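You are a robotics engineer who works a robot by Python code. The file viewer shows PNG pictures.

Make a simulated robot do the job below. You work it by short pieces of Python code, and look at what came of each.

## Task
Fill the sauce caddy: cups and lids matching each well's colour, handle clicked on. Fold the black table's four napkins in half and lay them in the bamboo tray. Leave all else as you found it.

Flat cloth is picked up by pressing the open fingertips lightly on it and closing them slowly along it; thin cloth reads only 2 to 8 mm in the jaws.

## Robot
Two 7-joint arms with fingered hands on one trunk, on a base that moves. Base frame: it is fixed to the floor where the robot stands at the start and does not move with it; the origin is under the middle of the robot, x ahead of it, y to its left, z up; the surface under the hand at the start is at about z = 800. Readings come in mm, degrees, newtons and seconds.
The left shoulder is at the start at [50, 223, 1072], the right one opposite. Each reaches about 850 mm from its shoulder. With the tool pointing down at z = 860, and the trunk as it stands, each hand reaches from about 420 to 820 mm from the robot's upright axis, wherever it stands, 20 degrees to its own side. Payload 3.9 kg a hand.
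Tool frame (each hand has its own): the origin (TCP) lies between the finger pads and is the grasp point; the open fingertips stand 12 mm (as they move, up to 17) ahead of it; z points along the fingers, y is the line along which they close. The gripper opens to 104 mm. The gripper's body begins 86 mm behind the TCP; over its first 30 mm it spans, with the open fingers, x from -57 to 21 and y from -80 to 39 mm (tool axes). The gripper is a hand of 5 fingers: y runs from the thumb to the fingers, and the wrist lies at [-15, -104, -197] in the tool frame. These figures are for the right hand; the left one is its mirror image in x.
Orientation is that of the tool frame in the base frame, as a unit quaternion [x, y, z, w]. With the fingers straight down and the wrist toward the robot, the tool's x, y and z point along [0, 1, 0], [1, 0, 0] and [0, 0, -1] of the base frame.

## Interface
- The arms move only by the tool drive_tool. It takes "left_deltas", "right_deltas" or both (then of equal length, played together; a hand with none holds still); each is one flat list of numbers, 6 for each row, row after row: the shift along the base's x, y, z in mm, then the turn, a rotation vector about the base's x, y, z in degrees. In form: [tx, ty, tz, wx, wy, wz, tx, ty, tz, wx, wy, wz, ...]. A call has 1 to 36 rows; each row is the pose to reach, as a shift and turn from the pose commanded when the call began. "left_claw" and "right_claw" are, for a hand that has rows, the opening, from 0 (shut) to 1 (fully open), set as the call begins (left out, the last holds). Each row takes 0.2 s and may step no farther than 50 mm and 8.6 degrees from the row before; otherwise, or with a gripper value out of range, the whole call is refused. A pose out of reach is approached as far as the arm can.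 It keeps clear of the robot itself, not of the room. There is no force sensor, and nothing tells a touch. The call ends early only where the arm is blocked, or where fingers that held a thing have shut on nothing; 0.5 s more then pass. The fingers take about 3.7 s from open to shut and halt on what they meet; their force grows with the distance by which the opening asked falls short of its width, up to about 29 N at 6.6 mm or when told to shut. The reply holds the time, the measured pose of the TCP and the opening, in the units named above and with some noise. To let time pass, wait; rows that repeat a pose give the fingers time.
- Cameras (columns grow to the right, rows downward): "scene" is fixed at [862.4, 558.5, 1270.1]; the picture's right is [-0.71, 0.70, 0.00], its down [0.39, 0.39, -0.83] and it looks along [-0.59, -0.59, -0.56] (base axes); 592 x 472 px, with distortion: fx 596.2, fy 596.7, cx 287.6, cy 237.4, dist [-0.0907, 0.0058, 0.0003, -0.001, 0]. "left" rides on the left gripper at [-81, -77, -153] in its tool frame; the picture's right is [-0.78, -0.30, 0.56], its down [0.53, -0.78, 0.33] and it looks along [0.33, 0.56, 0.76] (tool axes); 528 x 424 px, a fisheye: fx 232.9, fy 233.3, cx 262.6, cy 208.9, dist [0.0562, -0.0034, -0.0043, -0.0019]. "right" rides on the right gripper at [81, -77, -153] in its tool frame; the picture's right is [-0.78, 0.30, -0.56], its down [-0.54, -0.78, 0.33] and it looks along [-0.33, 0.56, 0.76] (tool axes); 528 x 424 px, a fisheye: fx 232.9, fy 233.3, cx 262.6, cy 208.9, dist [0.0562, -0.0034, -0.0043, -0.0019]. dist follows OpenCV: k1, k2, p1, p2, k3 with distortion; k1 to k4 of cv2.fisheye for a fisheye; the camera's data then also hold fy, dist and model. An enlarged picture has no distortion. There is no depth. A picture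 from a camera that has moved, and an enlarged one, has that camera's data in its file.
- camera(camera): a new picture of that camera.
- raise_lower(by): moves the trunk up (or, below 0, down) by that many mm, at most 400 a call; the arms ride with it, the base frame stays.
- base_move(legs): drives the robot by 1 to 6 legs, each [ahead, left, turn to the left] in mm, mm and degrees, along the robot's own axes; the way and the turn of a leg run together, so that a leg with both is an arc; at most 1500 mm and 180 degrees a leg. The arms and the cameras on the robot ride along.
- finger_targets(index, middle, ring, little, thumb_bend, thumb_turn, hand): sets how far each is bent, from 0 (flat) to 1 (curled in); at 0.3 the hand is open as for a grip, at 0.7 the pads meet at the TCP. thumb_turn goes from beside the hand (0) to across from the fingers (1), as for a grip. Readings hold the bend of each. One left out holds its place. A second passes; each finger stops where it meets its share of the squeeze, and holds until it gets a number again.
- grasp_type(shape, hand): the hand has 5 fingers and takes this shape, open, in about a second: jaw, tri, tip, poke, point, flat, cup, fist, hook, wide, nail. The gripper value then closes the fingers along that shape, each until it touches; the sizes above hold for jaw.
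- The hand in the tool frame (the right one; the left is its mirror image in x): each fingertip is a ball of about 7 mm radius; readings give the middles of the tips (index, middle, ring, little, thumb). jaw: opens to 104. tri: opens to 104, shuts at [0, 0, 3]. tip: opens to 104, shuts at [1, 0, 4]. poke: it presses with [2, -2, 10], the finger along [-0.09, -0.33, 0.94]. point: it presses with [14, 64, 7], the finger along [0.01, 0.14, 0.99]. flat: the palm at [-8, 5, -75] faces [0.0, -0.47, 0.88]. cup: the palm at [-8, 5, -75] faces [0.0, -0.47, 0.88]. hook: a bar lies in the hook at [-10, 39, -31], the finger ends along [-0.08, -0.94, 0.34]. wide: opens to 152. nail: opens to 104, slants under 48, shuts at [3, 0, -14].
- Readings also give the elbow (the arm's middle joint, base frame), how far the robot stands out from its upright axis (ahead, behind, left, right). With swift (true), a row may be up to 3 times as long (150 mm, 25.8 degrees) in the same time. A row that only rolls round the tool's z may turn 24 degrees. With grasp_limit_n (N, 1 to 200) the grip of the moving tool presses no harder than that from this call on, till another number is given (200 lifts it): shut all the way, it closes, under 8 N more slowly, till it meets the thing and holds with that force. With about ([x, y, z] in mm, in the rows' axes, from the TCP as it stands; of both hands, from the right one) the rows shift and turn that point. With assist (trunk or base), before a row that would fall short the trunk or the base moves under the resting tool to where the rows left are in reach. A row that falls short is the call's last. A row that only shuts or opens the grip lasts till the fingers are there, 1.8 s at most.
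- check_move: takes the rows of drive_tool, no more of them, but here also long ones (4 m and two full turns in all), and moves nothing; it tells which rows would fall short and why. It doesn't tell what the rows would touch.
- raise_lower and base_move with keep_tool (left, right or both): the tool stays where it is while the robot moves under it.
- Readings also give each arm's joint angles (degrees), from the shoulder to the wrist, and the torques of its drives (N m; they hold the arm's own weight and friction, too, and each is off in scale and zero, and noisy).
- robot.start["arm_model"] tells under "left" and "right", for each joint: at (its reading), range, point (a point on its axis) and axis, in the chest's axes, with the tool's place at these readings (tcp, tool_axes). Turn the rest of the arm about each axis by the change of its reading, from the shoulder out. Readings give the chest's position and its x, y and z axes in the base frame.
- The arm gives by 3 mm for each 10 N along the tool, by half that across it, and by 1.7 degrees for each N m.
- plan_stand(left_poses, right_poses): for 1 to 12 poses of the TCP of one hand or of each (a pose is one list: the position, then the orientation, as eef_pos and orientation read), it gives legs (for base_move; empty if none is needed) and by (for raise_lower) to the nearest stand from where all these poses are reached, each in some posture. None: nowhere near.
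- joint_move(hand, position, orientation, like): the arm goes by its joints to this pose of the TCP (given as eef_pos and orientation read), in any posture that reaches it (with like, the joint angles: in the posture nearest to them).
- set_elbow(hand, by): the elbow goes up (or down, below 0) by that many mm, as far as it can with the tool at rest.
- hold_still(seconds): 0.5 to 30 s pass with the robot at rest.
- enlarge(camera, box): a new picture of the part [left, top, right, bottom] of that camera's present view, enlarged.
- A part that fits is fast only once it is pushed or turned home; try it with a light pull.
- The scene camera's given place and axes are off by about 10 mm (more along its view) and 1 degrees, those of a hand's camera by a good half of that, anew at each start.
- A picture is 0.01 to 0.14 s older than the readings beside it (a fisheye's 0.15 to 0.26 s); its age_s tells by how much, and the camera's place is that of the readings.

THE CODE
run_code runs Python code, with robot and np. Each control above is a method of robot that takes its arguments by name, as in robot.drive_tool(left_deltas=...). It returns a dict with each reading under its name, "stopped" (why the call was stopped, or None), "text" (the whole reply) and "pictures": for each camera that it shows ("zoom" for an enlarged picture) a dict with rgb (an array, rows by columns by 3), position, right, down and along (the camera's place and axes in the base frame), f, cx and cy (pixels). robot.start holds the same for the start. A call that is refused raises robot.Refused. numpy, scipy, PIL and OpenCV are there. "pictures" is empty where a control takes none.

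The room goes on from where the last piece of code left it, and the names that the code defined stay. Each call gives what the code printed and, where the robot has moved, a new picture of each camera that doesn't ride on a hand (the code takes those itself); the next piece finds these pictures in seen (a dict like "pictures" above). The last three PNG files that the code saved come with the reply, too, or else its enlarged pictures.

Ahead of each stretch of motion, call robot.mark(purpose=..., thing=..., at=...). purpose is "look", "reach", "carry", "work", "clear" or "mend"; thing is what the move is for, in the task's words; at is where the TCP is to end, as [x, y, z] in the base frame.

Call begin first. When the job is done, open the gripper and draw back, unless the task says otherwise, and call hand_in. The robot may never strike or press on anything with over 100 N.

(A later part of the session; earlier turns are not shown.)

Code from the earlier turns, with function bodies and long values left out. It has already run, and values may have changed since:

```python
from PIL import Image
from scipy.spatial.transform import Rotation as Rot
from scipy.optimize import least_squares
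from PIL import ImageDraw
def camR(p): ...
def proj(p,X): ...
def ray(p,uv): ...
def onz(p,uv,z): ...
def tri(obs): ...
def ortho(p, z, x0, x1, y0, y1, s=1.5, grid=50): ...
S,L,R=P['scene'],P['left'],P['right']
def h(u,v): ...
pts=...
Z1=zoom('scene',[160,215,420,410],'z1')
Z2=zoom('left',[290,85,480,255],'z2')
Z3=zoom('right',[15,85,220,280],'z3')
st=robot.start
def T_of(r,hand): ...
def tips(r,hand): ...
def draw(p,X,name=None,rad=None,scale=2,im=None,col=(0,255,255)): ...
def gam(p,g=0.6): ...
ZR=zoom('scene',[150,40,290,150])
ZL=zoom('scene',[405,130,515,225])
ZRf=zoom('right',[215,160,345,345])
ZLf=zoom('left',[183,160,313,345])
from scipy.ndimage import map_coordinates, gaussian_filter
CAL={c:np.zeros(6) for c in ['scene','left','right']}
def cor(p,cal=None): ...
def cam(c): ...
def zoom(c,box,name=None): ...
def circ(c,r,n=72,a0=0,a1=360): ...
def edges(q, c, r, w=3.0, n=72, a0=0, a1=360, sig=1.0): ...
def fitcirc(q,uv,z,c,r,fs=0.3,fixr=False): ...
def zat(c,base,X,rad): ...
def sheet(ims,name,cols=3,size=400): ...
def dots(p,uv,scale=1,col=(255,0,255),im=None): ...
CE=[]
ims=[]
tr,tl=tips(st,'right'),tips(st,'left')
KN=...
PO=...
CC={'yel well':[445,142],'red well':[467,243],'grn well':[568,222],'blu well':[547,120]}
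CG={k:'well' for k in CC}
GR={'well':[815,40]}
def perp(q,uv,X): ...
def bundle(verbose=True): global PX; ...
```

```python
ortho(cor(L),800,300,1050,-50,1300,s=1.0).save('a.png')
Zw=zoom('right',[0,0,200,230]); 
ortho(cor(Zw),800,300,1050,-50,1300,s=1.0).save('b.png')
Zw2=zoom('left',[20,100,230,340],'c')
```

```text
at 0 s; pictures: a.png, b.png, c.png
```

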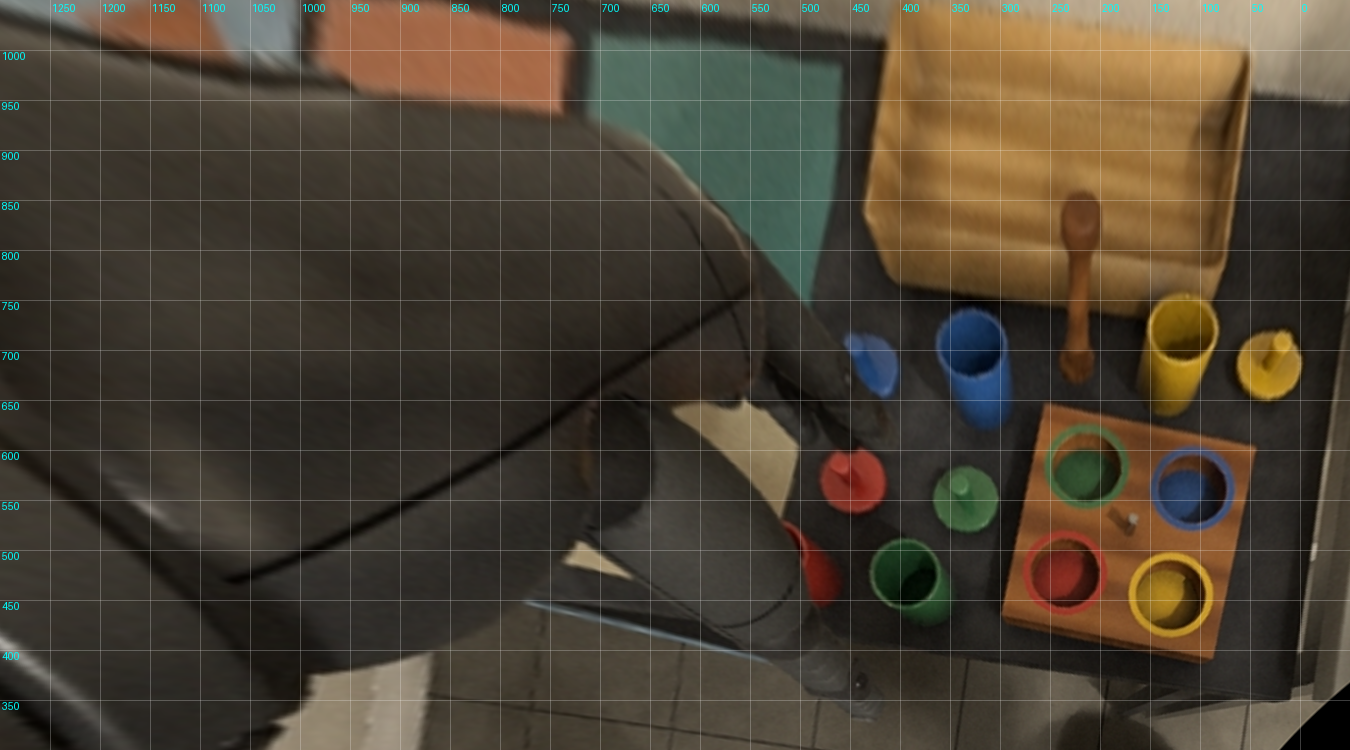

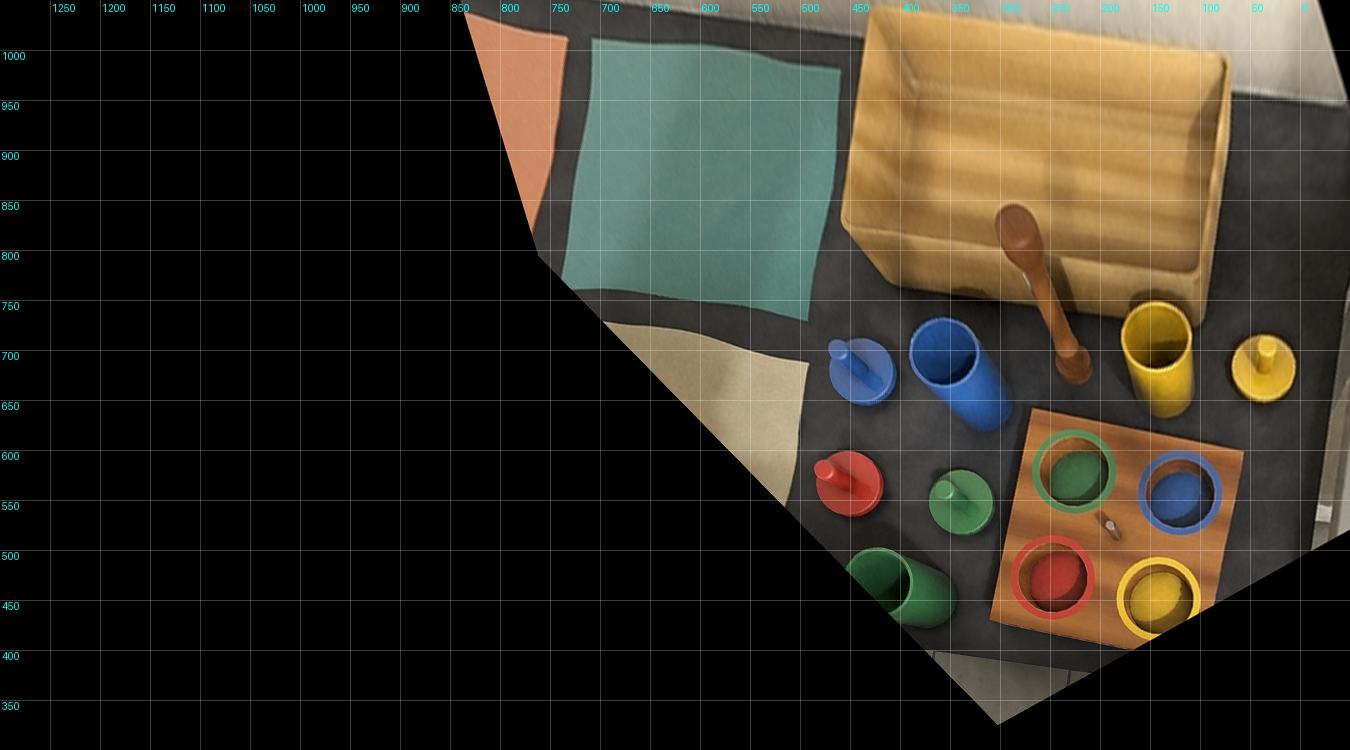

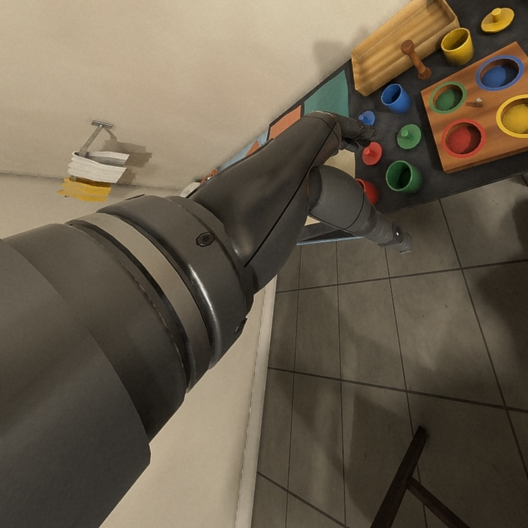

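```python
ims=[]
for X,r in [([542,332,815],45),([672,37,815],45),([679,223,850],75),([450,365,830],55),([657,137,830],55),([503,175,835],30)]:
    z=zat('scene',S,X,r); ims.append(Image.fromarray(gam(z,0.7)['rgb']))
sheet(ims,'a',3,592)
ims=[]
for X,r in [([542,332,815],45),([672,37,815],45),([679,223,850],75),([450,365,830],55),([657,137,830],55),([503,175,835],30)]:
    z=zat('right',R,X,r); ims.append(Image.fromarray(gam(z,0.7)['rgb']))
sheet(ims,'b',3,528)
```

```text
at 0 s; pictures: a.png, b.png
```

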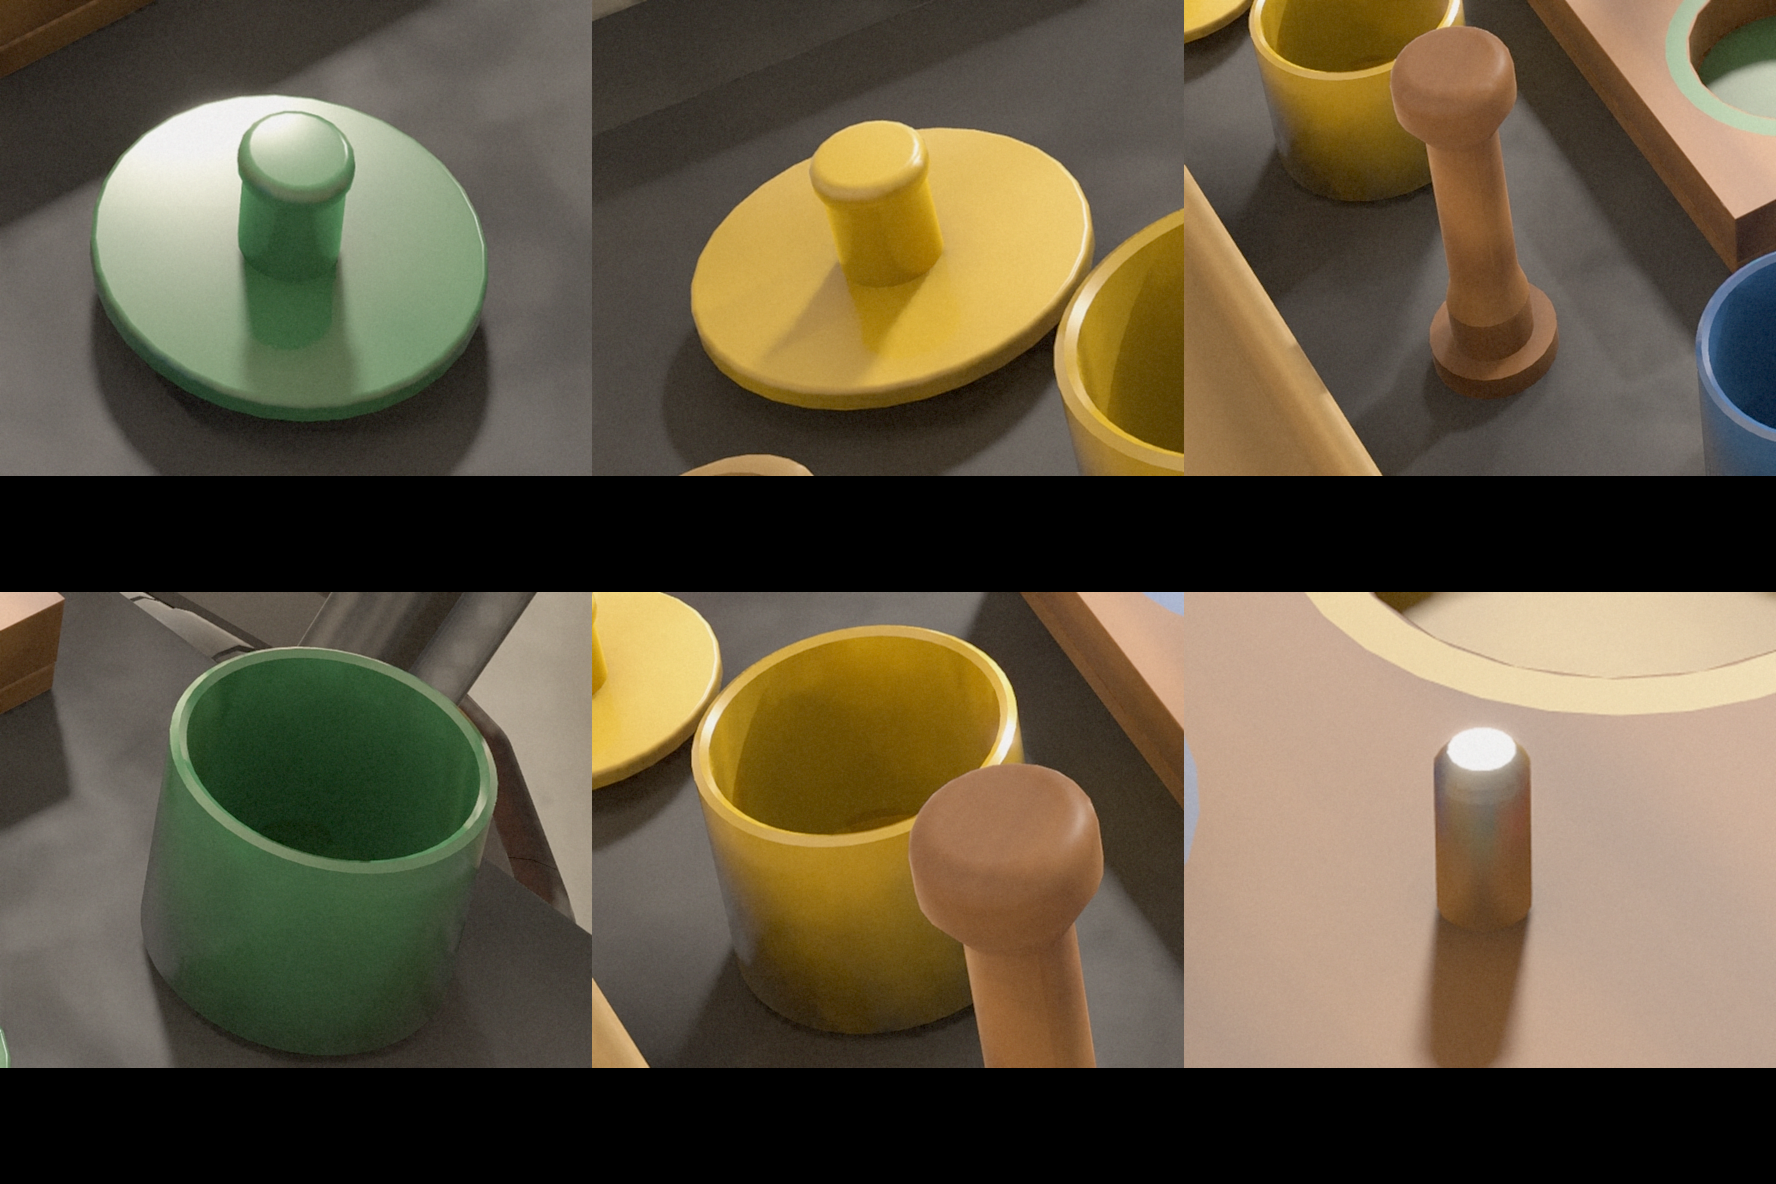

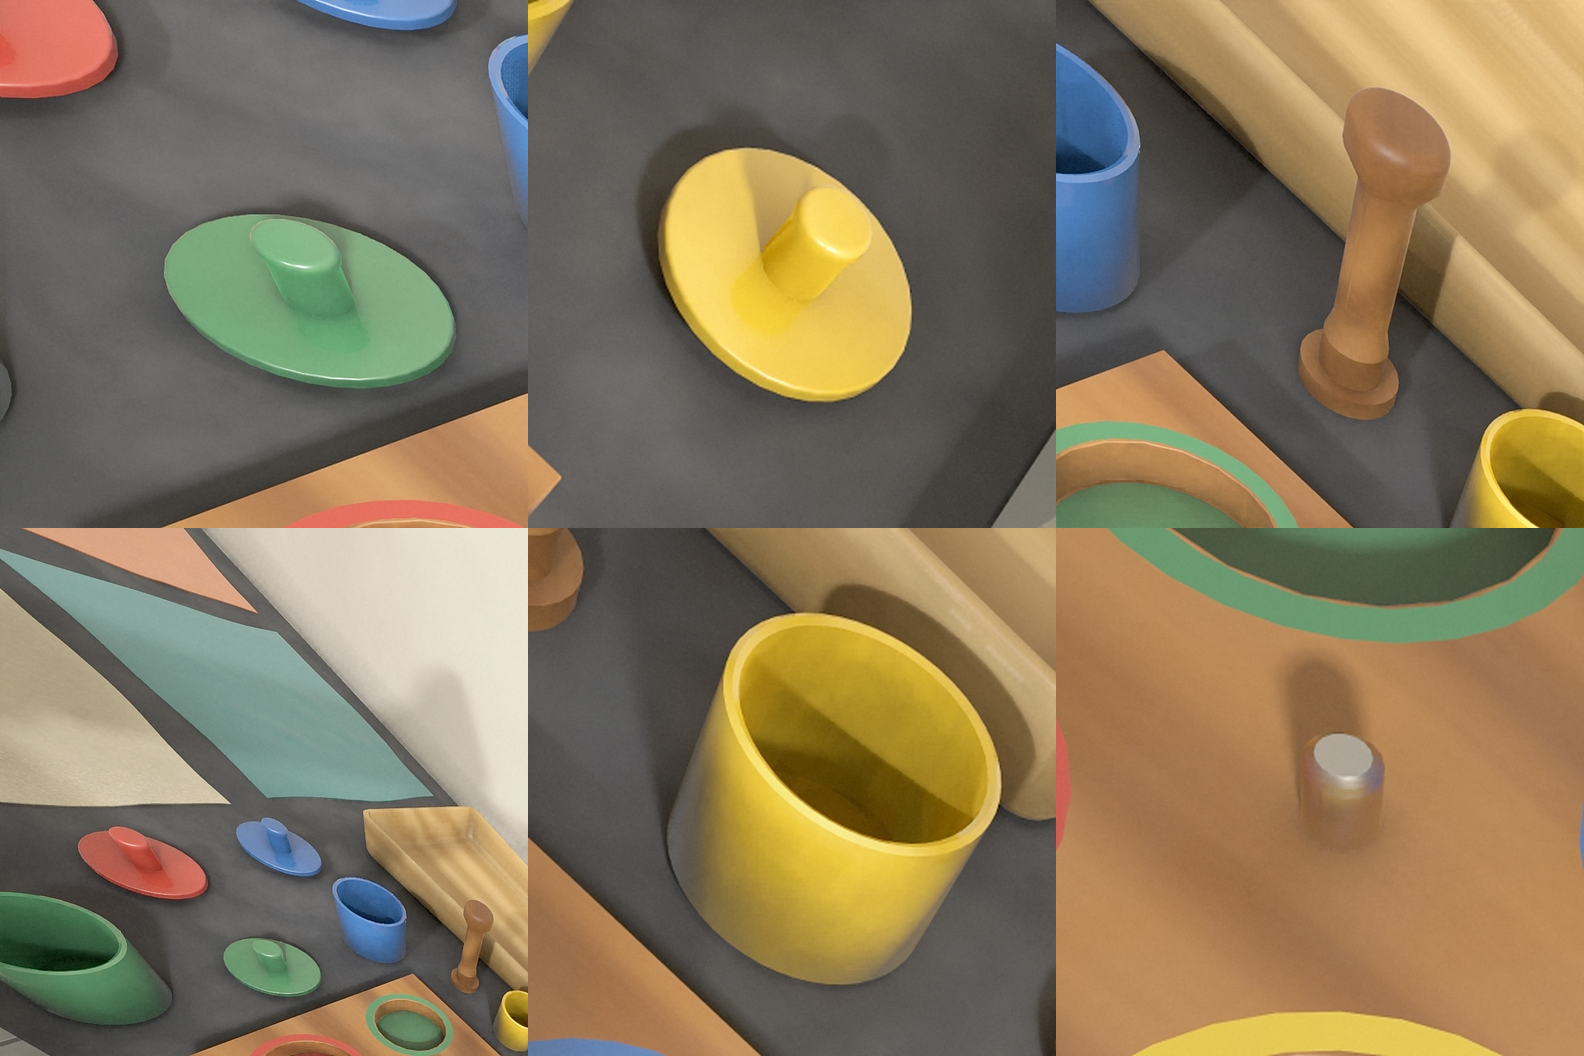

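```python
def mfit(Zs,c,r,ws=(4,2,1.2),fixz=False,fixr=False,arcs=None,n=72):
    k=np.array([*c,r],float); k0=k.copy()
    for w in ws:
        E=[edges(cor(z),k[:3],k[3],w,n,*(arcs[i] if arcs and arcs[i] else (0,360))) for i,z in enumerate(Zs)]
        def res(k):
            return np.concatenate([np.linalg.norm(onz(cor(z),e,k[2])[:,:2]-k[:2],axis=1)-k[3] for z,e in zip(Zs,E) if len(e)]+[[(k[2]-k0[2])*(100 if fixz else 0),(k[3]-k0[3])*(100 if fixr else 0)]])
        s=least_squares(res,k,loss='cauchy',f_scale=max(.3,w/5)); k=s.x
        if fixz: k[2]=k0[2]
        if fixr: k[3]=k0[3]
    return k,E,float(np.median(np.abs(s.fun)))
def over(Zs,curves,E=None):
    ims=[]
    for i,z in enumerate(Zs):
        im=Image.fromarray(gam(z,0.75)['rgb'])
        for X in curves: im=dots(z,proj(cor(z),X),im=im,col=(0,255,255))
        if E: im=dots(z,E[i],im=im)
        ims.append(im)
    return ims
B={'scene':S,'left':L,'right':R}
for k in ['yel cup','blu cup']: print(k,tri([(cor(b),h(*uv)) for b,uv in zip((S,L,R),pts[k])]))
print(tri([(cor(S),h(913,683)),(cor(L),h(555,509))]), onz(cor(S),h(1105,827),856))
CUP={};ims=[]
for k,c,cs in [('yel',[657,137,856],'scene left right'),('blu',[646,314,856],'scene left right'),('grn',[450,370,856],'scene left')]:
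    if k=='grn': c=tri([(cor(S),h(913,683)),(cor(L),h(555,509))])[0]
    else: c=tri([(cor(b),h(*uv)) for b,uv in zip((S,L,R),pts[k+' cup'])])[0]
    Zs=[zat(n,B[n],np.array(c)-[0,0,15],48) for n in cs.split()]
    kk,E,m=mfit(Zs,c,28.5,(2.5,1.5,1)); print(k,kk.round(1),m); CUP[k]=kk
    ims+=over(Zs,[circ([kk[0],kk[1],800],kk[3],36)],E)
sheet(ims,'a',3,480)
```

```text
yel cup (array([659.5986894 , 135.64957178, 853.38635912]), [0.7, 1.9, 2.0])
blu cup (array([644.86369166, 314.96349203, 853.26017944]), [0.8, 1.3, 0.8])
(array([450.42579246, 370.83396872, 851.54265652]), [0.6, 0.6]) [[472.8070617  485.73207938 856.        ]]
yel [659.8 135.5 853.6  28.4] 0.28816206230252916
blu [646.3 314.6 853.6  28.3] 0.18956726044980954
grn [450.5 370.5 852.   28.4] 0.21911333436393932
at 0 s; pictures: a.png
```

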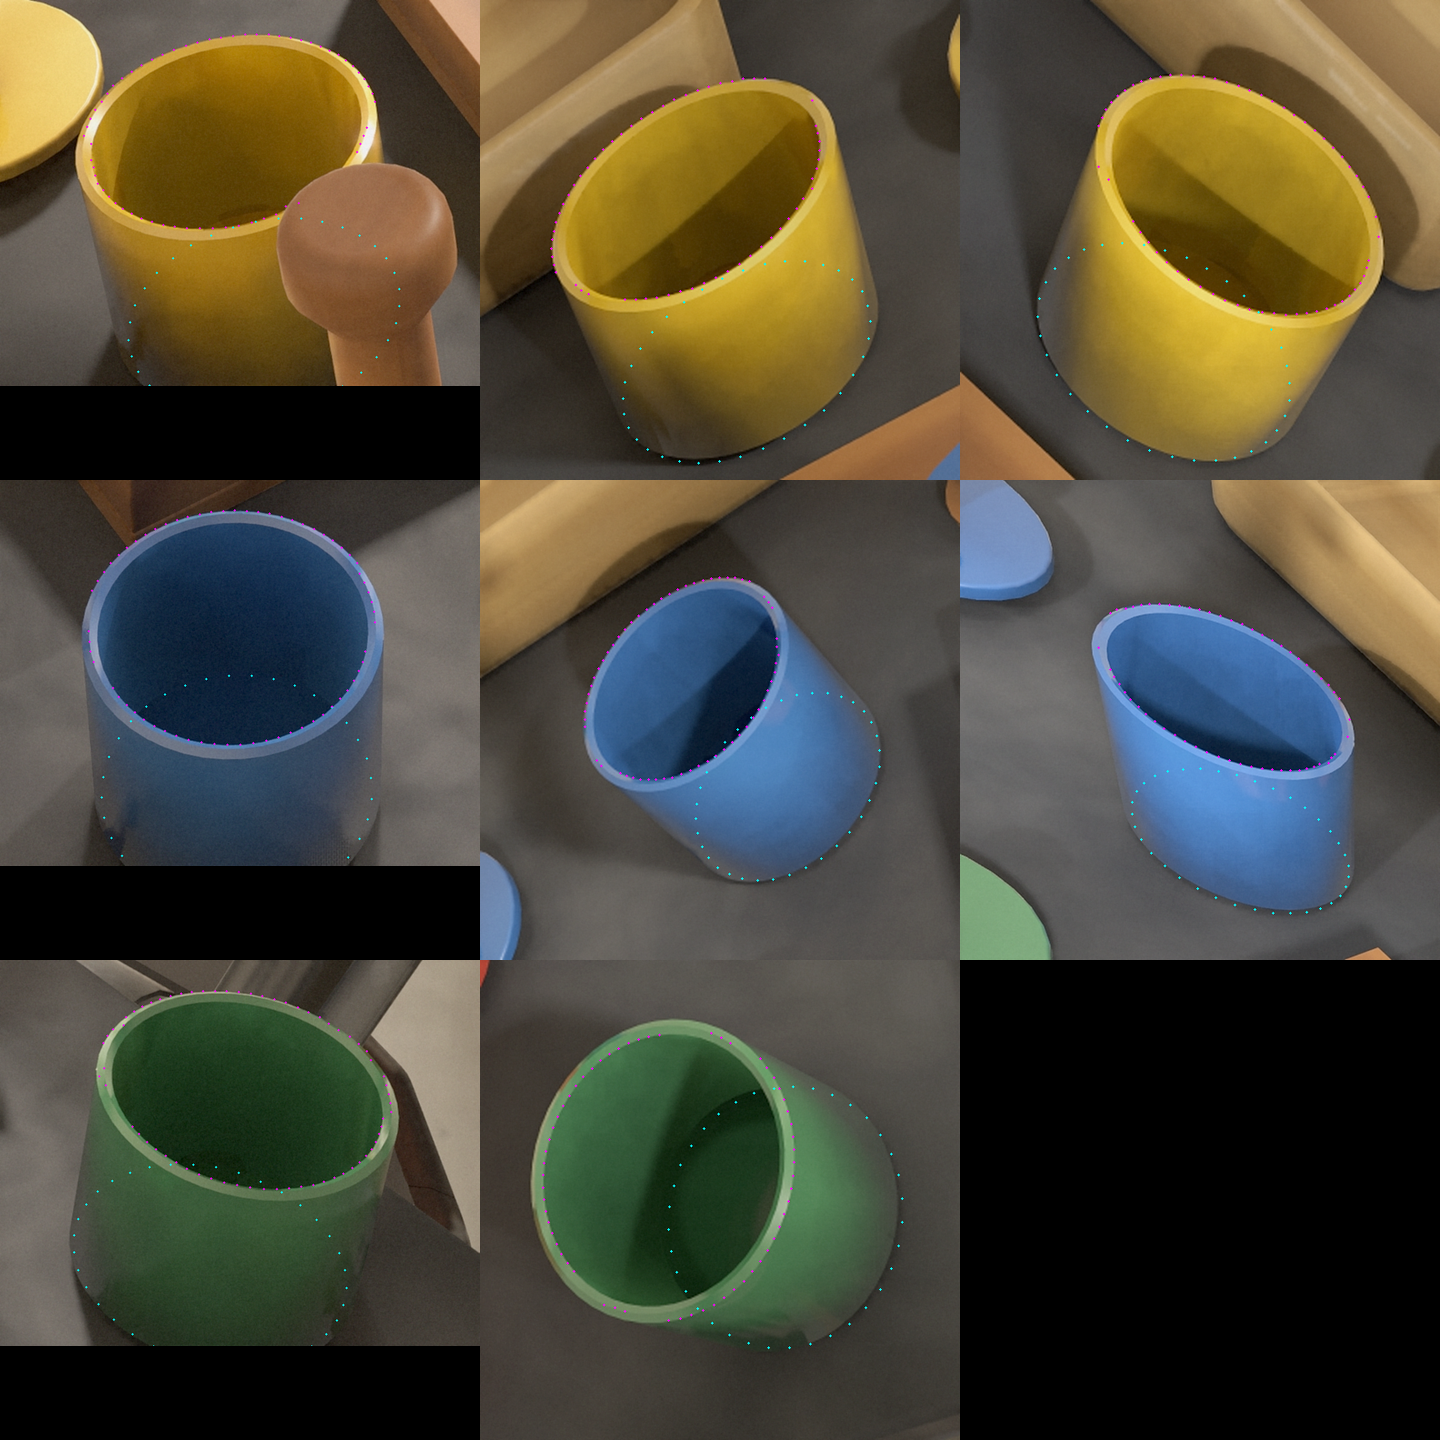

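```python
def rimfit(Zs,c,rs=(27,30),ws=(1.4,1.0,0.8),fixz=False,fixr=True):
    k=np.array([*c,*rs],float); k0=k.copy()
    for w in ws:
        E=[[edges(cor(z),k[:3],r,w,72) for r in k[3:]] for z in Zs]
        def res(k):
            o=[np.linalg.norm(onz(cor(z),e,k[2])[:,:2]-k[:2],axis=1)-r for z,ee in zip(Zs,E) for e,r in zip(ee,k[3:]) if len(e)]
            return np.concatenate(o+[[(k[2]-k0[2])*(30 if fixz else 0)],(k[3:]-k0[3:])*(30 if fixr else 0)])
        s=least_squares(res,k,loss='cauchy',f_scale=.3); k=s.x
    return k,[np.vstack(e) for e in E],float(np.median(np.abs(s.fun)))
ims=[]
for k,c,cs in [('yel',[659.8,135.5,852],'scene left right'),('blu',[646.3,314.6,852],'scene left right'),('grn',[450.5,370.5,851.5],'scene left')]:
    Zs=[zat(n,B[n],np.array(c),38) for n in cs.split()]
    kk,E,m=rimfit(Zs,c,fixr=False); print(k,kk.round(1),m); CUP[k]=kk
c=onz(cor(S),h(1105,827),851.7)[0]
Zs=[zat('scene',S,c,40)]; kk,E,m=rimfit(Zs,c,ws=(2,1.4,1,.8),fixz=True); print('red',kk.round(1),m); CUP['red']=kk; ims+=over(Zs,[],E)
for k in ['yel well','grn well']:
    c=[*CC[k],826]; Zs=[zat(n,B[n],c,45) for n in B]
    print(k,mfit(Zs,c,32,(1.5,1))[0].round(1))
LID={}
for k,c,cs in [('yel',[672,37,809],'scene left right'),('grn',[542,331,809],'scene left right'),('red',[560,443,809],'left right'),('blu',[670,428,809],'left right')]:
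    Zs=[zat(n,B[n],np.array(c),42) for n in cs.split()]
    kk,E,m=mfit(Zs,c,31,(4,2,1.2)); print(k,kk.round(1),m); LID[k]=kk
    ims+=over(Zs,[circ([kk[0],kk[1],832],9,24),circ([kk[0],kk[1],811],8,24)],E)
sheet(ims,'a',4,400)
```

```text
yel [660.1 134.8 851.8  26.9  30. ] 0.05382135491593942
blu [646.5 314.9 851.9  26.9  29.9] 0.0821836819050148
grn [451.9 371.7 851.9  26.9  30. ] 0.03444283927845859
red [468.5 484.9 851.7  27.   30. ] 0.08067472167629575
yel well [444.5 137.3 825.8  32.6]
grn well [562.6 215.4 826.1  32.3]
yel [673.6  37.3 810.2  30.9] 0.13402016942681882
grn [542.9 331.7 810.3  30.9] 0.0985783507218656
red [560.5 440.1 811.4  30.9] 0.12566492996471723
blu [669.2 427.1 811.4  30.9] 0.13094251866985473
at 0 s; pictures: a.png
```

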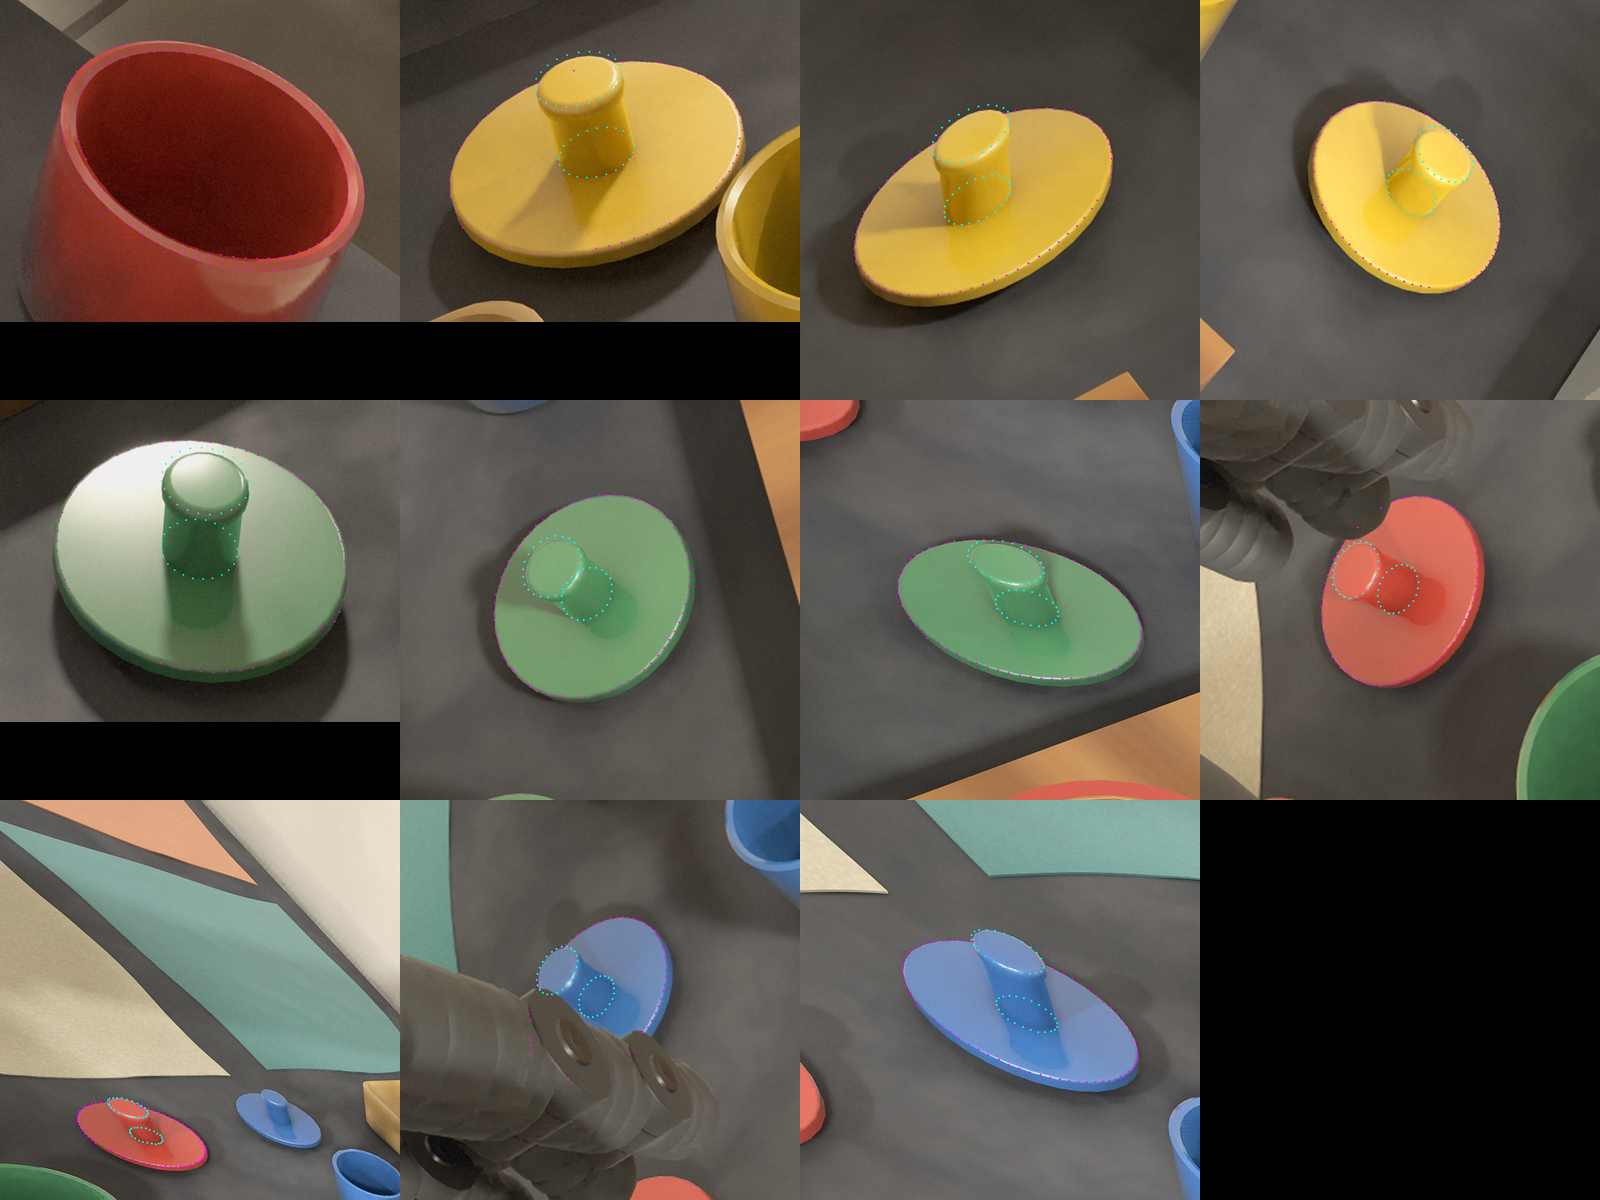

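```python
cS,cL,cR=cor(S),cor(L),cor(R)
def T3(*a): 
    X,e=tri([(b,h(*uv)) for b,uv in zip((cS,cL,cR),a) if uv is not None]); return X.round(0),e
print('grey corner',T3((556,380),None,(360,664)))
print('tray near right rim',T3((172,695),(688,158),(440,226)))
print('tray far right rim',T3(None,(622,86),(530,158)))
print('tray near left rim',T3(None,(444,282),(240,45)))
print('tray far left rim',T3(None,(438,204),(356,17)))
print('green pot',T3((364,283),None,(604,664)))
print('rod base',T3((268,268),None,(697,708)))
print('small black',T3((222,297),None,(689,628)))
Zs=[zat(n,B[n],[679,223,850],75) for n in B]
ims=over(Zs,[circ([679.5,223.5,800],16,24),circ([679.5,223.5,806],16,24),circ([679.5,223.5,850],9,24),circ([679.5,223.5,898],15,24)])
Zp=[zat(n,B[n],[503,176,835],25) for n in B]
cen=np.mean([CC[k] for k in CC],0); print(cen)
ims+=over(Zp,[circ([*cen,826],5,24),circ([*cen,846],3.5,24)])
Zq=[zat(n,B[n],[*CC['grn well'],815],45) for n in B]
ims+=over(Zq,[circ([*CC['grn well'],806],32.4,48)])
sheet(ims,'a',3,528)
print(proj(cS,[cL['position'],cR['position']]))
```

```text
grey corner (array([351.,  -0., 839.]), [0.5, 0.5])
tray near right rim (array([716., 101., 833.]), [9.1, 3.3, 7.5])
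tray far right rim (array([903.,  77., 843.]), [0.9, 0.9])
tray near left rim (array([744., 395., 864.]), [5.8, 5.8])
tray far left rim (array([939., 378., 851.]), [2.1, 2.1])
green pot (array([ 408., -153.,  885.]), [3.1, 3.1])
rod base (array([ 401., -321.,  845.]), [0.7, 0.7])
small black (array([ 471., -273.,  856.]), [1.3, 1.3])
[503.36872895 176.19924963]
[[457.84481781 -15.96090231]
 [317.72285414 -14.65083685]]
at 0 s; pictures: a.png
```

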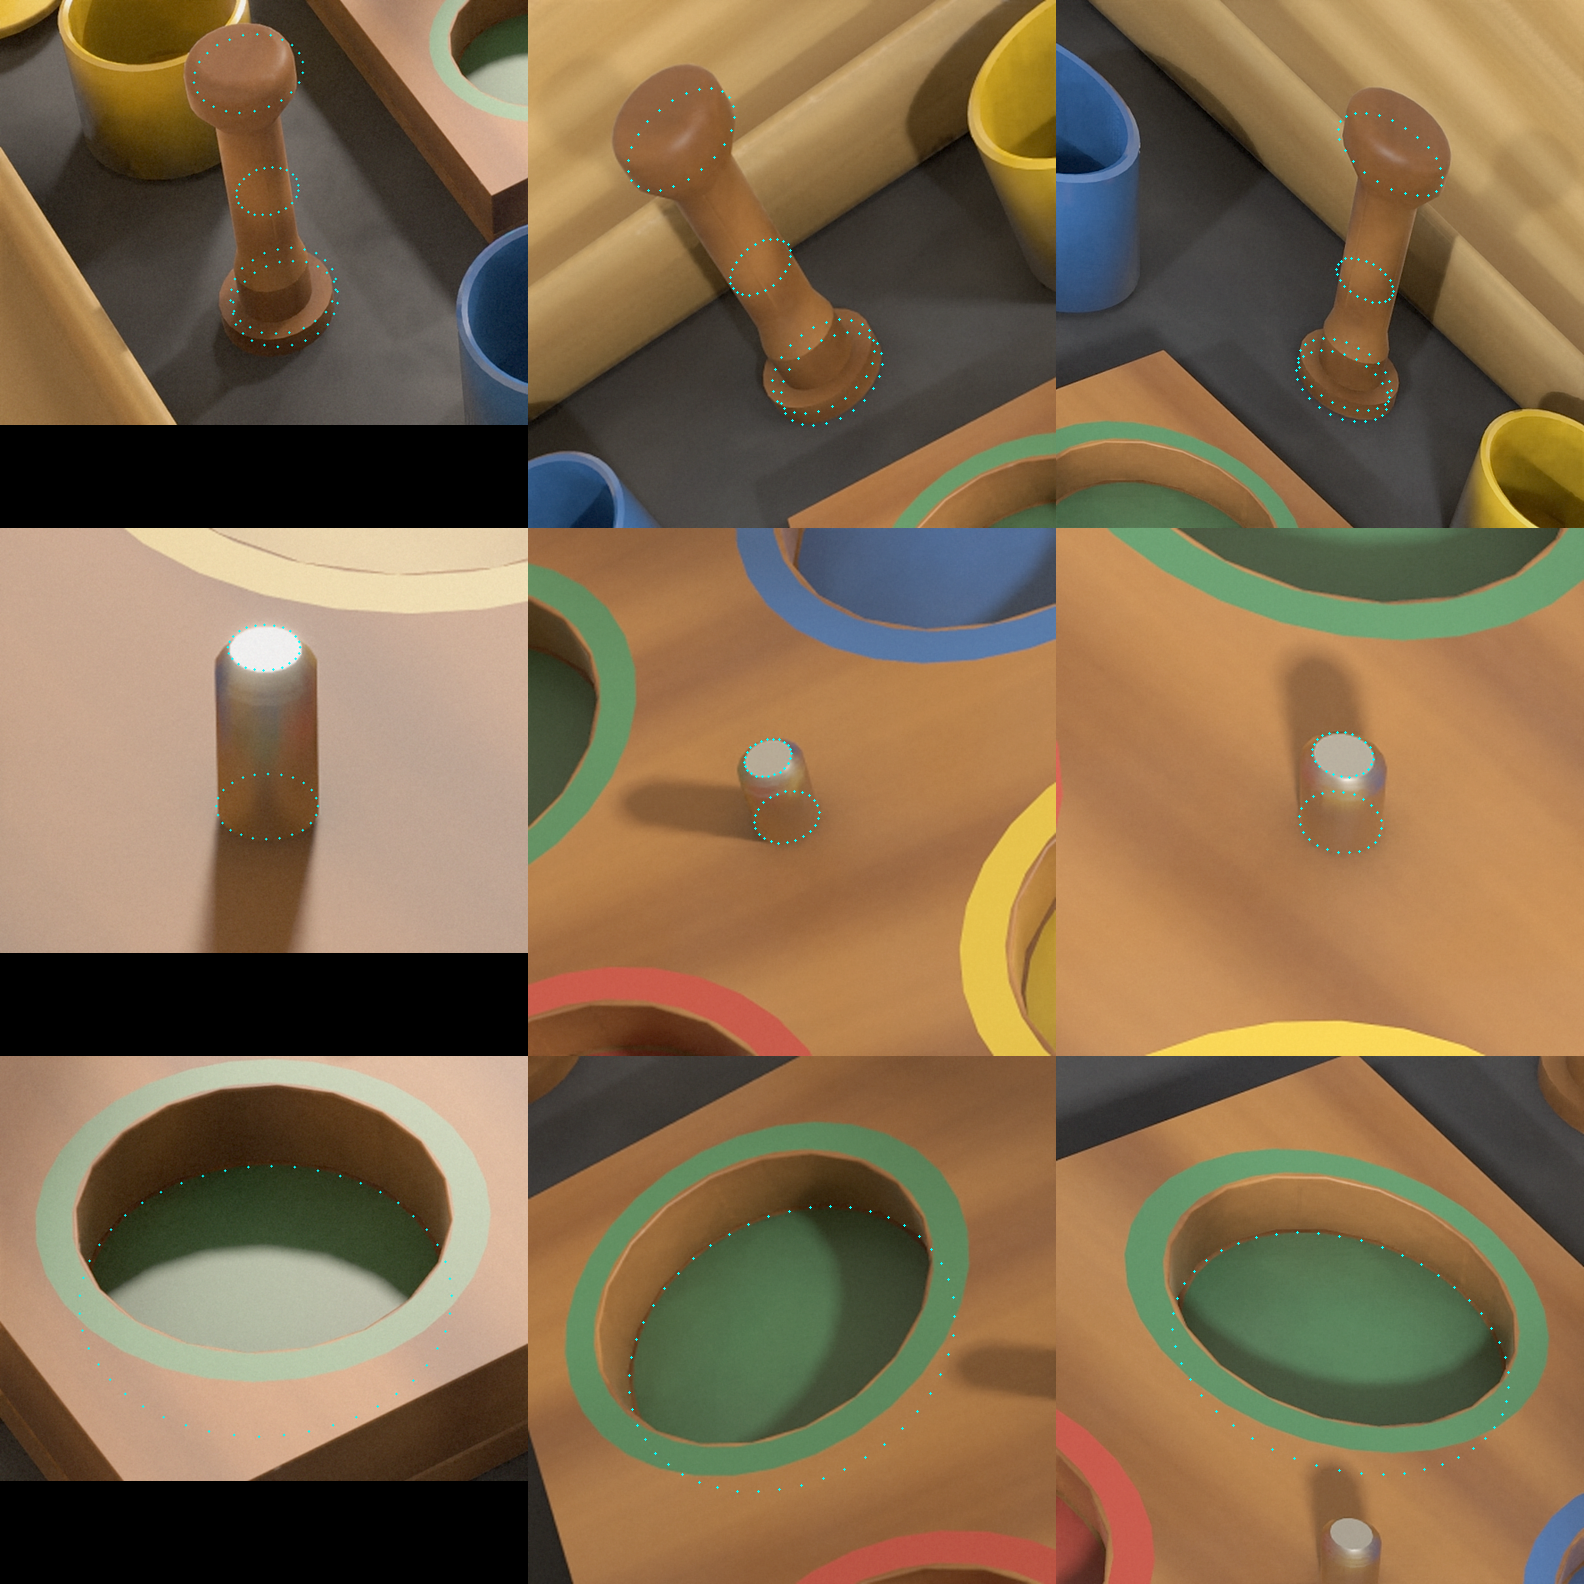

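```python
Zt={n:zat(n,B[n],[830,245,830],190) for n in ['left','right']}
Zt['scene']=zoom('scene',[0,300,220,472])
a=[ortho(cor(Zt[n]),845,680,1000,40,460,s=1.5) for n in Zt]
o=Image.new('RGB',(a[0].width*3,a[0].height))
for i,im in enumerate(a): o.paste(im,(i*im.width,0))
o.save('a.png')
kk,E,m=mfit(Zs,[682,223.3,806],17,(2,1.2,.8)); print(kk,m); HND=kk
ims=over(Zs,[circ([*kk[:2],800],kk[3],24),circ([*kk[:2],850],9,24),circ([*kk[:2],902],15.5,24),circ([*kk[:2],892],15.5,24),circ([*kk[:2],907],11,24)],E)
sheet(ims,'b',3,528)
```

```text
[682.50560207 223.85654998 807.91258714  17.01629469] 0.11526005704779863
at 0 s; pictures: a.png, b.png
```

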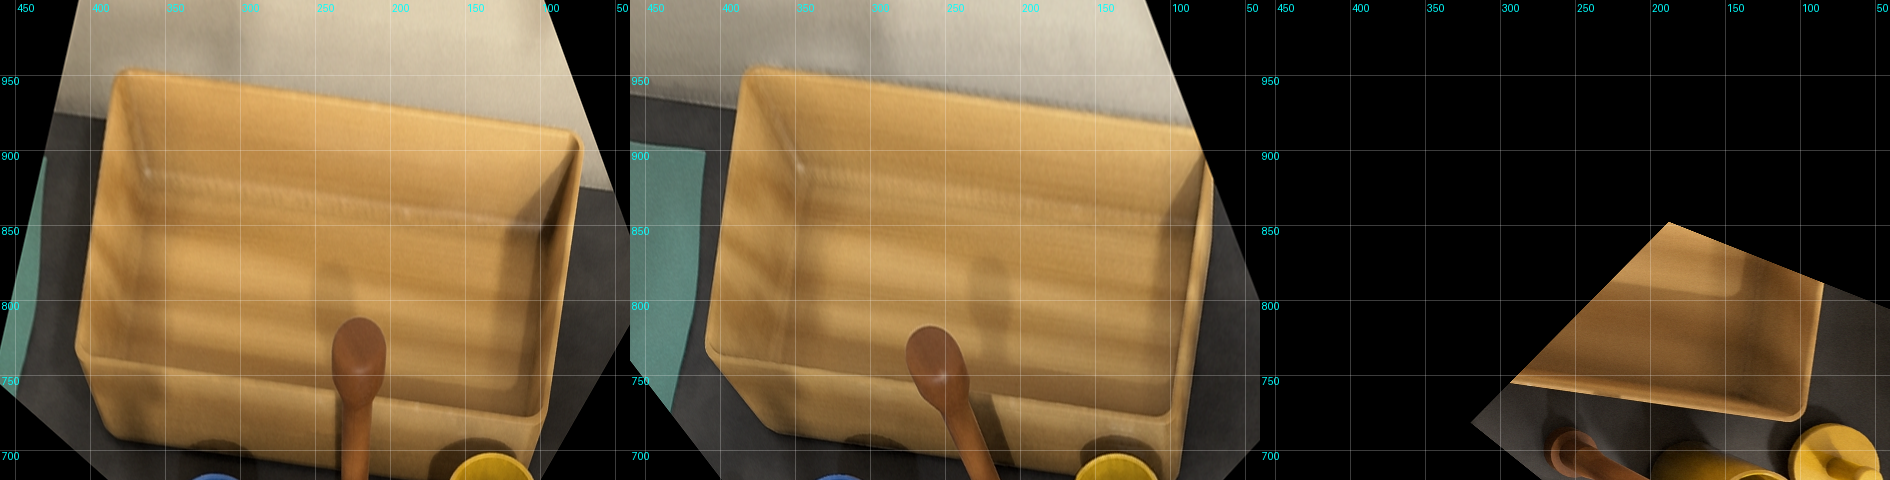

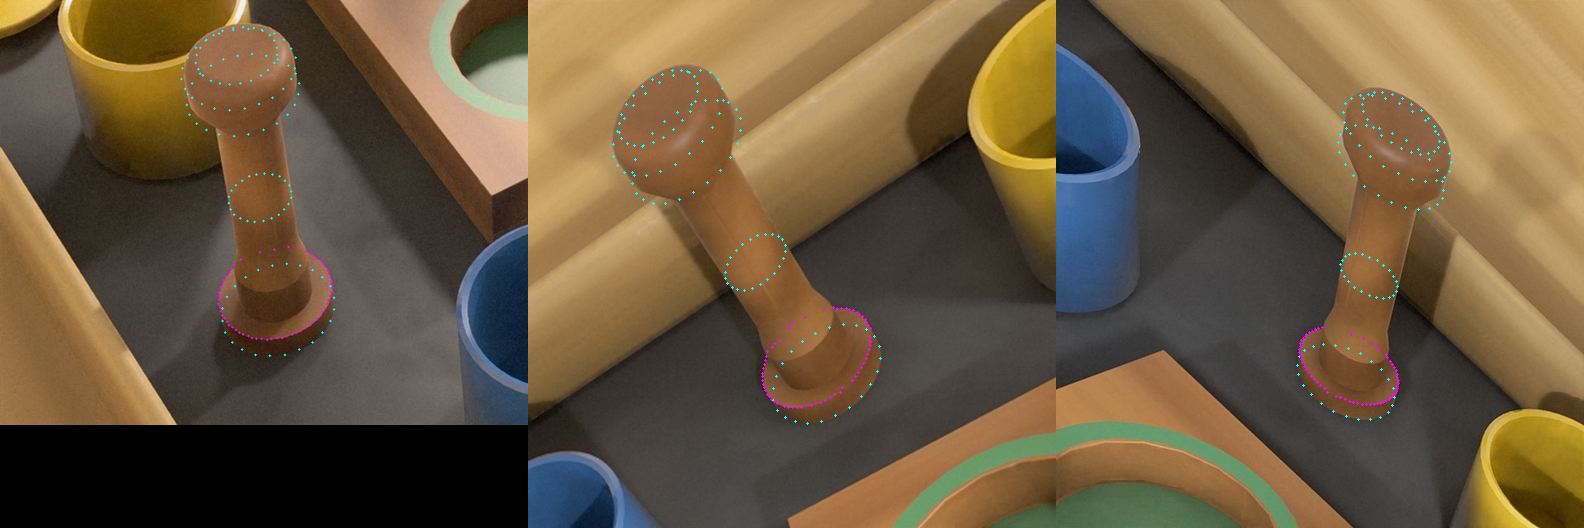

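```python
from scipy.spatial.transform import Slerp
R0=Rot.from_quat([2**-.5,2**-.5,0,0])
def D(yaw=0,pitch=0,roll=0):
    # pitch>0: fingers swing forward (+x); roll>0: fingers swing to +y; then yaw about z
    return Rot.from_euler('z',yaw,degrees=True)*Rot.from_euler('y',-pitch,degrees=True)*Rot.from_euler('x',roll,degrees=True)*R0
CMD={hd:(np.array(st[hd+'_eef_pos'],float),Rot.from_quat(st[hd+'_orientation'])) for hd in ('left','right')}
LAST=st
def dense(hd,wps,rad=40):
    Ps=[CMD[hd][0]]; Rs=[CMD[hd][1]]
    for w in wps:
        if isinstance(w,tuple): Ps.append(np.array(w[0],float)); Rs.append(w[1])
        else: Ps.append(np.array(w,float)); Rs.append(Rs[-1])
    n=len(Ps); Ln=[max(np.linalg.norm(Ps[i+1]-Ps[i]),np.degrees((Rs[i+1]*Rs[i].inv()).magnitude())*5,1e-6) for i in range(n-1)]
    cum=np.r_[0,np.cumsum(Ln)]; s=np.linspace(0,cum[-1],600)
    X=np.stack([np.interp(s,cum,[p[k] for p in Ps]) for k in range(3)],1)
    for i in range(1,n-1):
        r=min(rad,Ln[i-1]*(.5 if i>1 else .6),Ln[i]*(.5 if i<n-2 else .6))
        if r<1e-3: continue
        m=np.abs(s-cum[i])<r; t=((s[m]-cum[i]+r)/(2*r))[:,None]
        A=Ps[i]+(Ps[i-1]-Ps[i])*r/Ln[i-1]; Bq=Ps[i]+(Ps[i+1]-Ps[i])*r/Ln[i]
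        X[m]=(1-t)**2*A+2*t*(1-t)*Ps[i]+t*t*Bq
    Q=Slerp(cum,Rot.concatenate(Rs))(np.clip(s,0,cum[-1]))
    return X,Q
def timing(paths,vmax,v0,v1,acc):
    ds=np.max([np.maximum(np.linalg.norm(np.diff(X,axis=0),axis=1),np.degrees((Q[1:]*Q[:-1].inv()).magnitude())*5.2) for X,Q in paths],0)+1e-9
    s=np.r_[0,np.cumsum(ds)]; sm=(s[1:]+s[:-1])/2
    v=np.minimum(vmax,np.minimum(np.sqrt(v0**2+2*acc*sm),np.sqrt(v1**2+2*acc*(s[-1]-sm))))
    t=np.r_[0,np.cumsum(ds/v)]; n=max(1,int(np.ceil(t[-1])))
    return np.interp(np.arange(1,n+1)/n*t[-1],t,np.arange(len(t)))
def rows_for(left=None,right=None,vmax=42,v0=6,v1=3,acc=9,rad=40,hold=0):
    W={k:v for k,v in (('left',left),('right',right)) if v is not None}
    Pa={k:dense(k,v,rad) for k,v in W.items()}
    idx=timing(list(Pa.values()),vmax,v0,v1,acc); idx=np.r_[idx,[idx[-1]]*hold]
    out={}
    for k,(X,Q) in Pa.items():
        ii=np.arange(len(X)); P_=np.stack([np.interp(idx,ii,X[:,j]) for j in range(3)],1); Q_=Slerp(ii,Q)(np.clip(idx,0,ii[-1]))
        out[k]=(P_,Q_)
    return out
def deltas(k,P_,Q_):
    return np.round(np.hstack([P_-CMD[k][0],np.degrees((Q_*CMD[k][1].inv()).as_rotvec())]),3).ravel().tolist()
def rep(r,hands=('left','right')):
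    for k in hands:
        p,Rm=T_of(r,k); e=np.degrees((Rot.from_matrix(Rm)*CMD[k][1].inv()).as_rotvec())
        print(k,p,'err',(p-CMD[k][0]).round(1),e.round(1),'grip',r[k+'_grip_width'],'q',np.round(r[k+'_joint angles']).astype(int).tolist())
    if r.get('stopped'): print('STOPPED:',r['stopped'])
def sync(r,hands=('left','right')):
    for k in hands: CMD[k]=(np.array(r[k+'_eef_pos'],float),Rot.from_quat(r[k+'_orientation']))
def play(o,lc=None,rc=None,quiet=False,**kw):
    global LAST
    n=len(next(iter(o.values()))[0])
    for a in range(0,n,36):
        args=dict(kw)
        for k,(P_,Q_) in o.items():
            args[k+'_deltas']=deltas(k,P_[a:a+36],Q_[a:a+36])
            c=lc if k=='left' else rc
            if c is not None and a==0: args[k+'_claw']=float(c)
        r=robot.drive_tool(**args); LAST=r
        for k,(P_,Q_) in o.items(): CMD[k]=(P_[min(a+35,n-1)].copy(),Q_[min(a+35,n-1)])
        if r['stopped']:
            print(r['text']); rep(r,o); sync(r,o); raise RuntimeError('stopped')
    if not quiet: print('t',r['clock'],'rows',n); rep(r,o)
    return r
def go(left=None,right=None,lc=None,rc=None,vmax=42,v0=6,v1=3,acc=9,rad=40,hold=0,quiet=False,**kw):
    return play(rows_for(left,right,vmax,v0,v1,acc,rad,hold),lc,rc,quiet,**kw)
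def grip(hd,c,n=1,**kw):
    o={hd:(np.array([CMD[hd][0]]*n),Rot.concatenate([CMD[hd][1]]*n))}
    return play(o,c if hd=='left' else None,c if hd=='right' else None,**kw)
def chk(hd,wps):
    P_=np.array([w[0] for w in wps],float); Q_=Rot.concatenate([w[1] for w in wps])
    r=robot.check_move(**{hd+'_deltas':deltas(hd,P_,Q_)}); print(hd,r['text']); return r
def mark(p,t,a): robot.mark(purpose=p,thing=t,at=[round(float(x),1) for x in a])
WELL={k[:3]:np.array(CC[k]) for k in CC}
r=chk('right',[([660,135,930],D()),([660,135,846],D()),([660,135,930],D()),([444,137,930],D()),([444,137,852],D()),([444,137,930],D()),([674,37,930],D()),([674,37,830],D()),([682,224,1000],D()),([503,176,1000],D())])
r=chk('left',[([452,372,930],D()),([452,372,846],D()),([562,215,930],D()),([562,215,852],D()),([468,485,846],D()),([464,235,852],D()),([646,315,846],D()),([542,117,852],D()),([669,427,830],D()),([560,440,830],D())])
print(r.keys())
```

```text
right right hand would fall short: row 9, 10 (row 9: joint 2 at its end (1 is at the shoulder); short by 115.0 mm and 0.0 degrees; another posture of the arm reaches the last pose; with assist the robot looks for a place from which the rows are in reach)
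right fingertips at the last pose, as now bent (base frame): [[560.0, 181.0, 998.0], [561.0, 164.0, 997.0], [561.0, 147.0, 1001.0], [559.0, 132.0, 1020.0], [443.0, 175.0, 999.0]]
left every row is in reach
left fingertips at the last pose, as now bent (base frame): [[617.0, 433.0, 828.0], [618.0, 450.0, 827.0], [619.0, 466.0, 832.0], [616.0, 482.0, 851.0], [500.0, 439.0, 829.0]]
dict_keys(['stopped', 'text', 'every row is in reach', 'left fingertips at the last pose, as now bent (base frame)', 'pictures'])
at 0 s; pictures: scene
```

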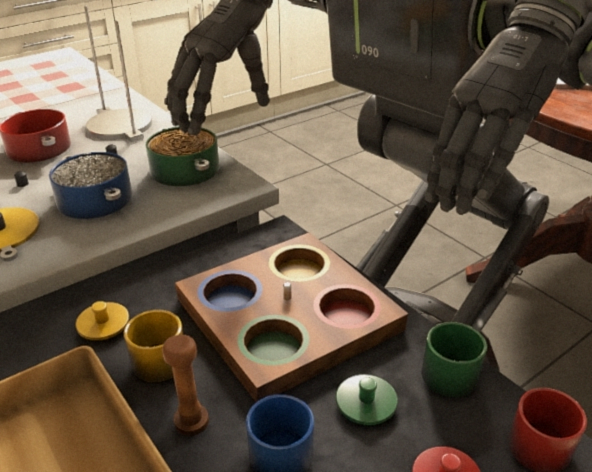

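```python
CUP={k:np.array(v[:2]) for k,v in CUP.items()}; LID={k:np.array(v[:2]) for k,v in LID.items()}
g=np.array([*CUP['yel'],846])+[0,2,0]
mark('reach','yellow cup',g)
r=robot.grasp_type(shape='tri',hand='right'); print(r['right_fingertips'],r['right_bend'],r['right_grip_width'])
r=go(right=[(g+[-15,-8,110],D()),(g+[0,0,40],D())],rc=0.76,rad=60)
print(r['right_fingertips'],r['right_bend'])
print(r['pictures'].keys())
pr=cam('right'); Image.fromarray(pr['rgb']).resize((1056,848),Image.LANCZOS).save('a.png')
z=zat('right',pr,[*CUP['yel'],852],42); kk,E,m=rimfit([z],[*CUP['yel'],851.8],fixz=False); print(kk,m)
kk,E,m=rimfit([z],[*CUP['yel'],851.8],fixz=True); print(kk,m)
```

```text
[[7.7, 57.8, 2.5], [-9.5, 59.3, 4.1], [-24.9, -8.2, -50.2], [-37.3, -8.8, -54.7], [0.5, -59.1, 1.7]] [0.31, 0.3, 0.92, 0.92, 0.3, 0.97] 102.2
t 4.5 rows 12
right [659.3 135.9 887.2] err [-0.8 -0.9  1.2] [0.2 0.  0. ] grip 78.0 q [101, -16, -93, 39, -117, 69, -120]
[[9.3, 46.8, 3.9], [-9.1, 46.8, 3.9], [-24.5, -6.9, -55.5], [-36.3, -8.4, -61.9], [0.5, -46.8, 3.2]] [0.39, 0.4, 0.95, 0.96, 0.41, 0.99]
dict_keys([])
[660.04013173 133.61379511 851.39408162  26.99636975  30.00314748] 0.03054605152891554
[659.87804263 133.79329265 851.79960228  26.90753747  29.9983909 ] 0.027883698722099837
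at 4 s; pictures: scene, a.png
```

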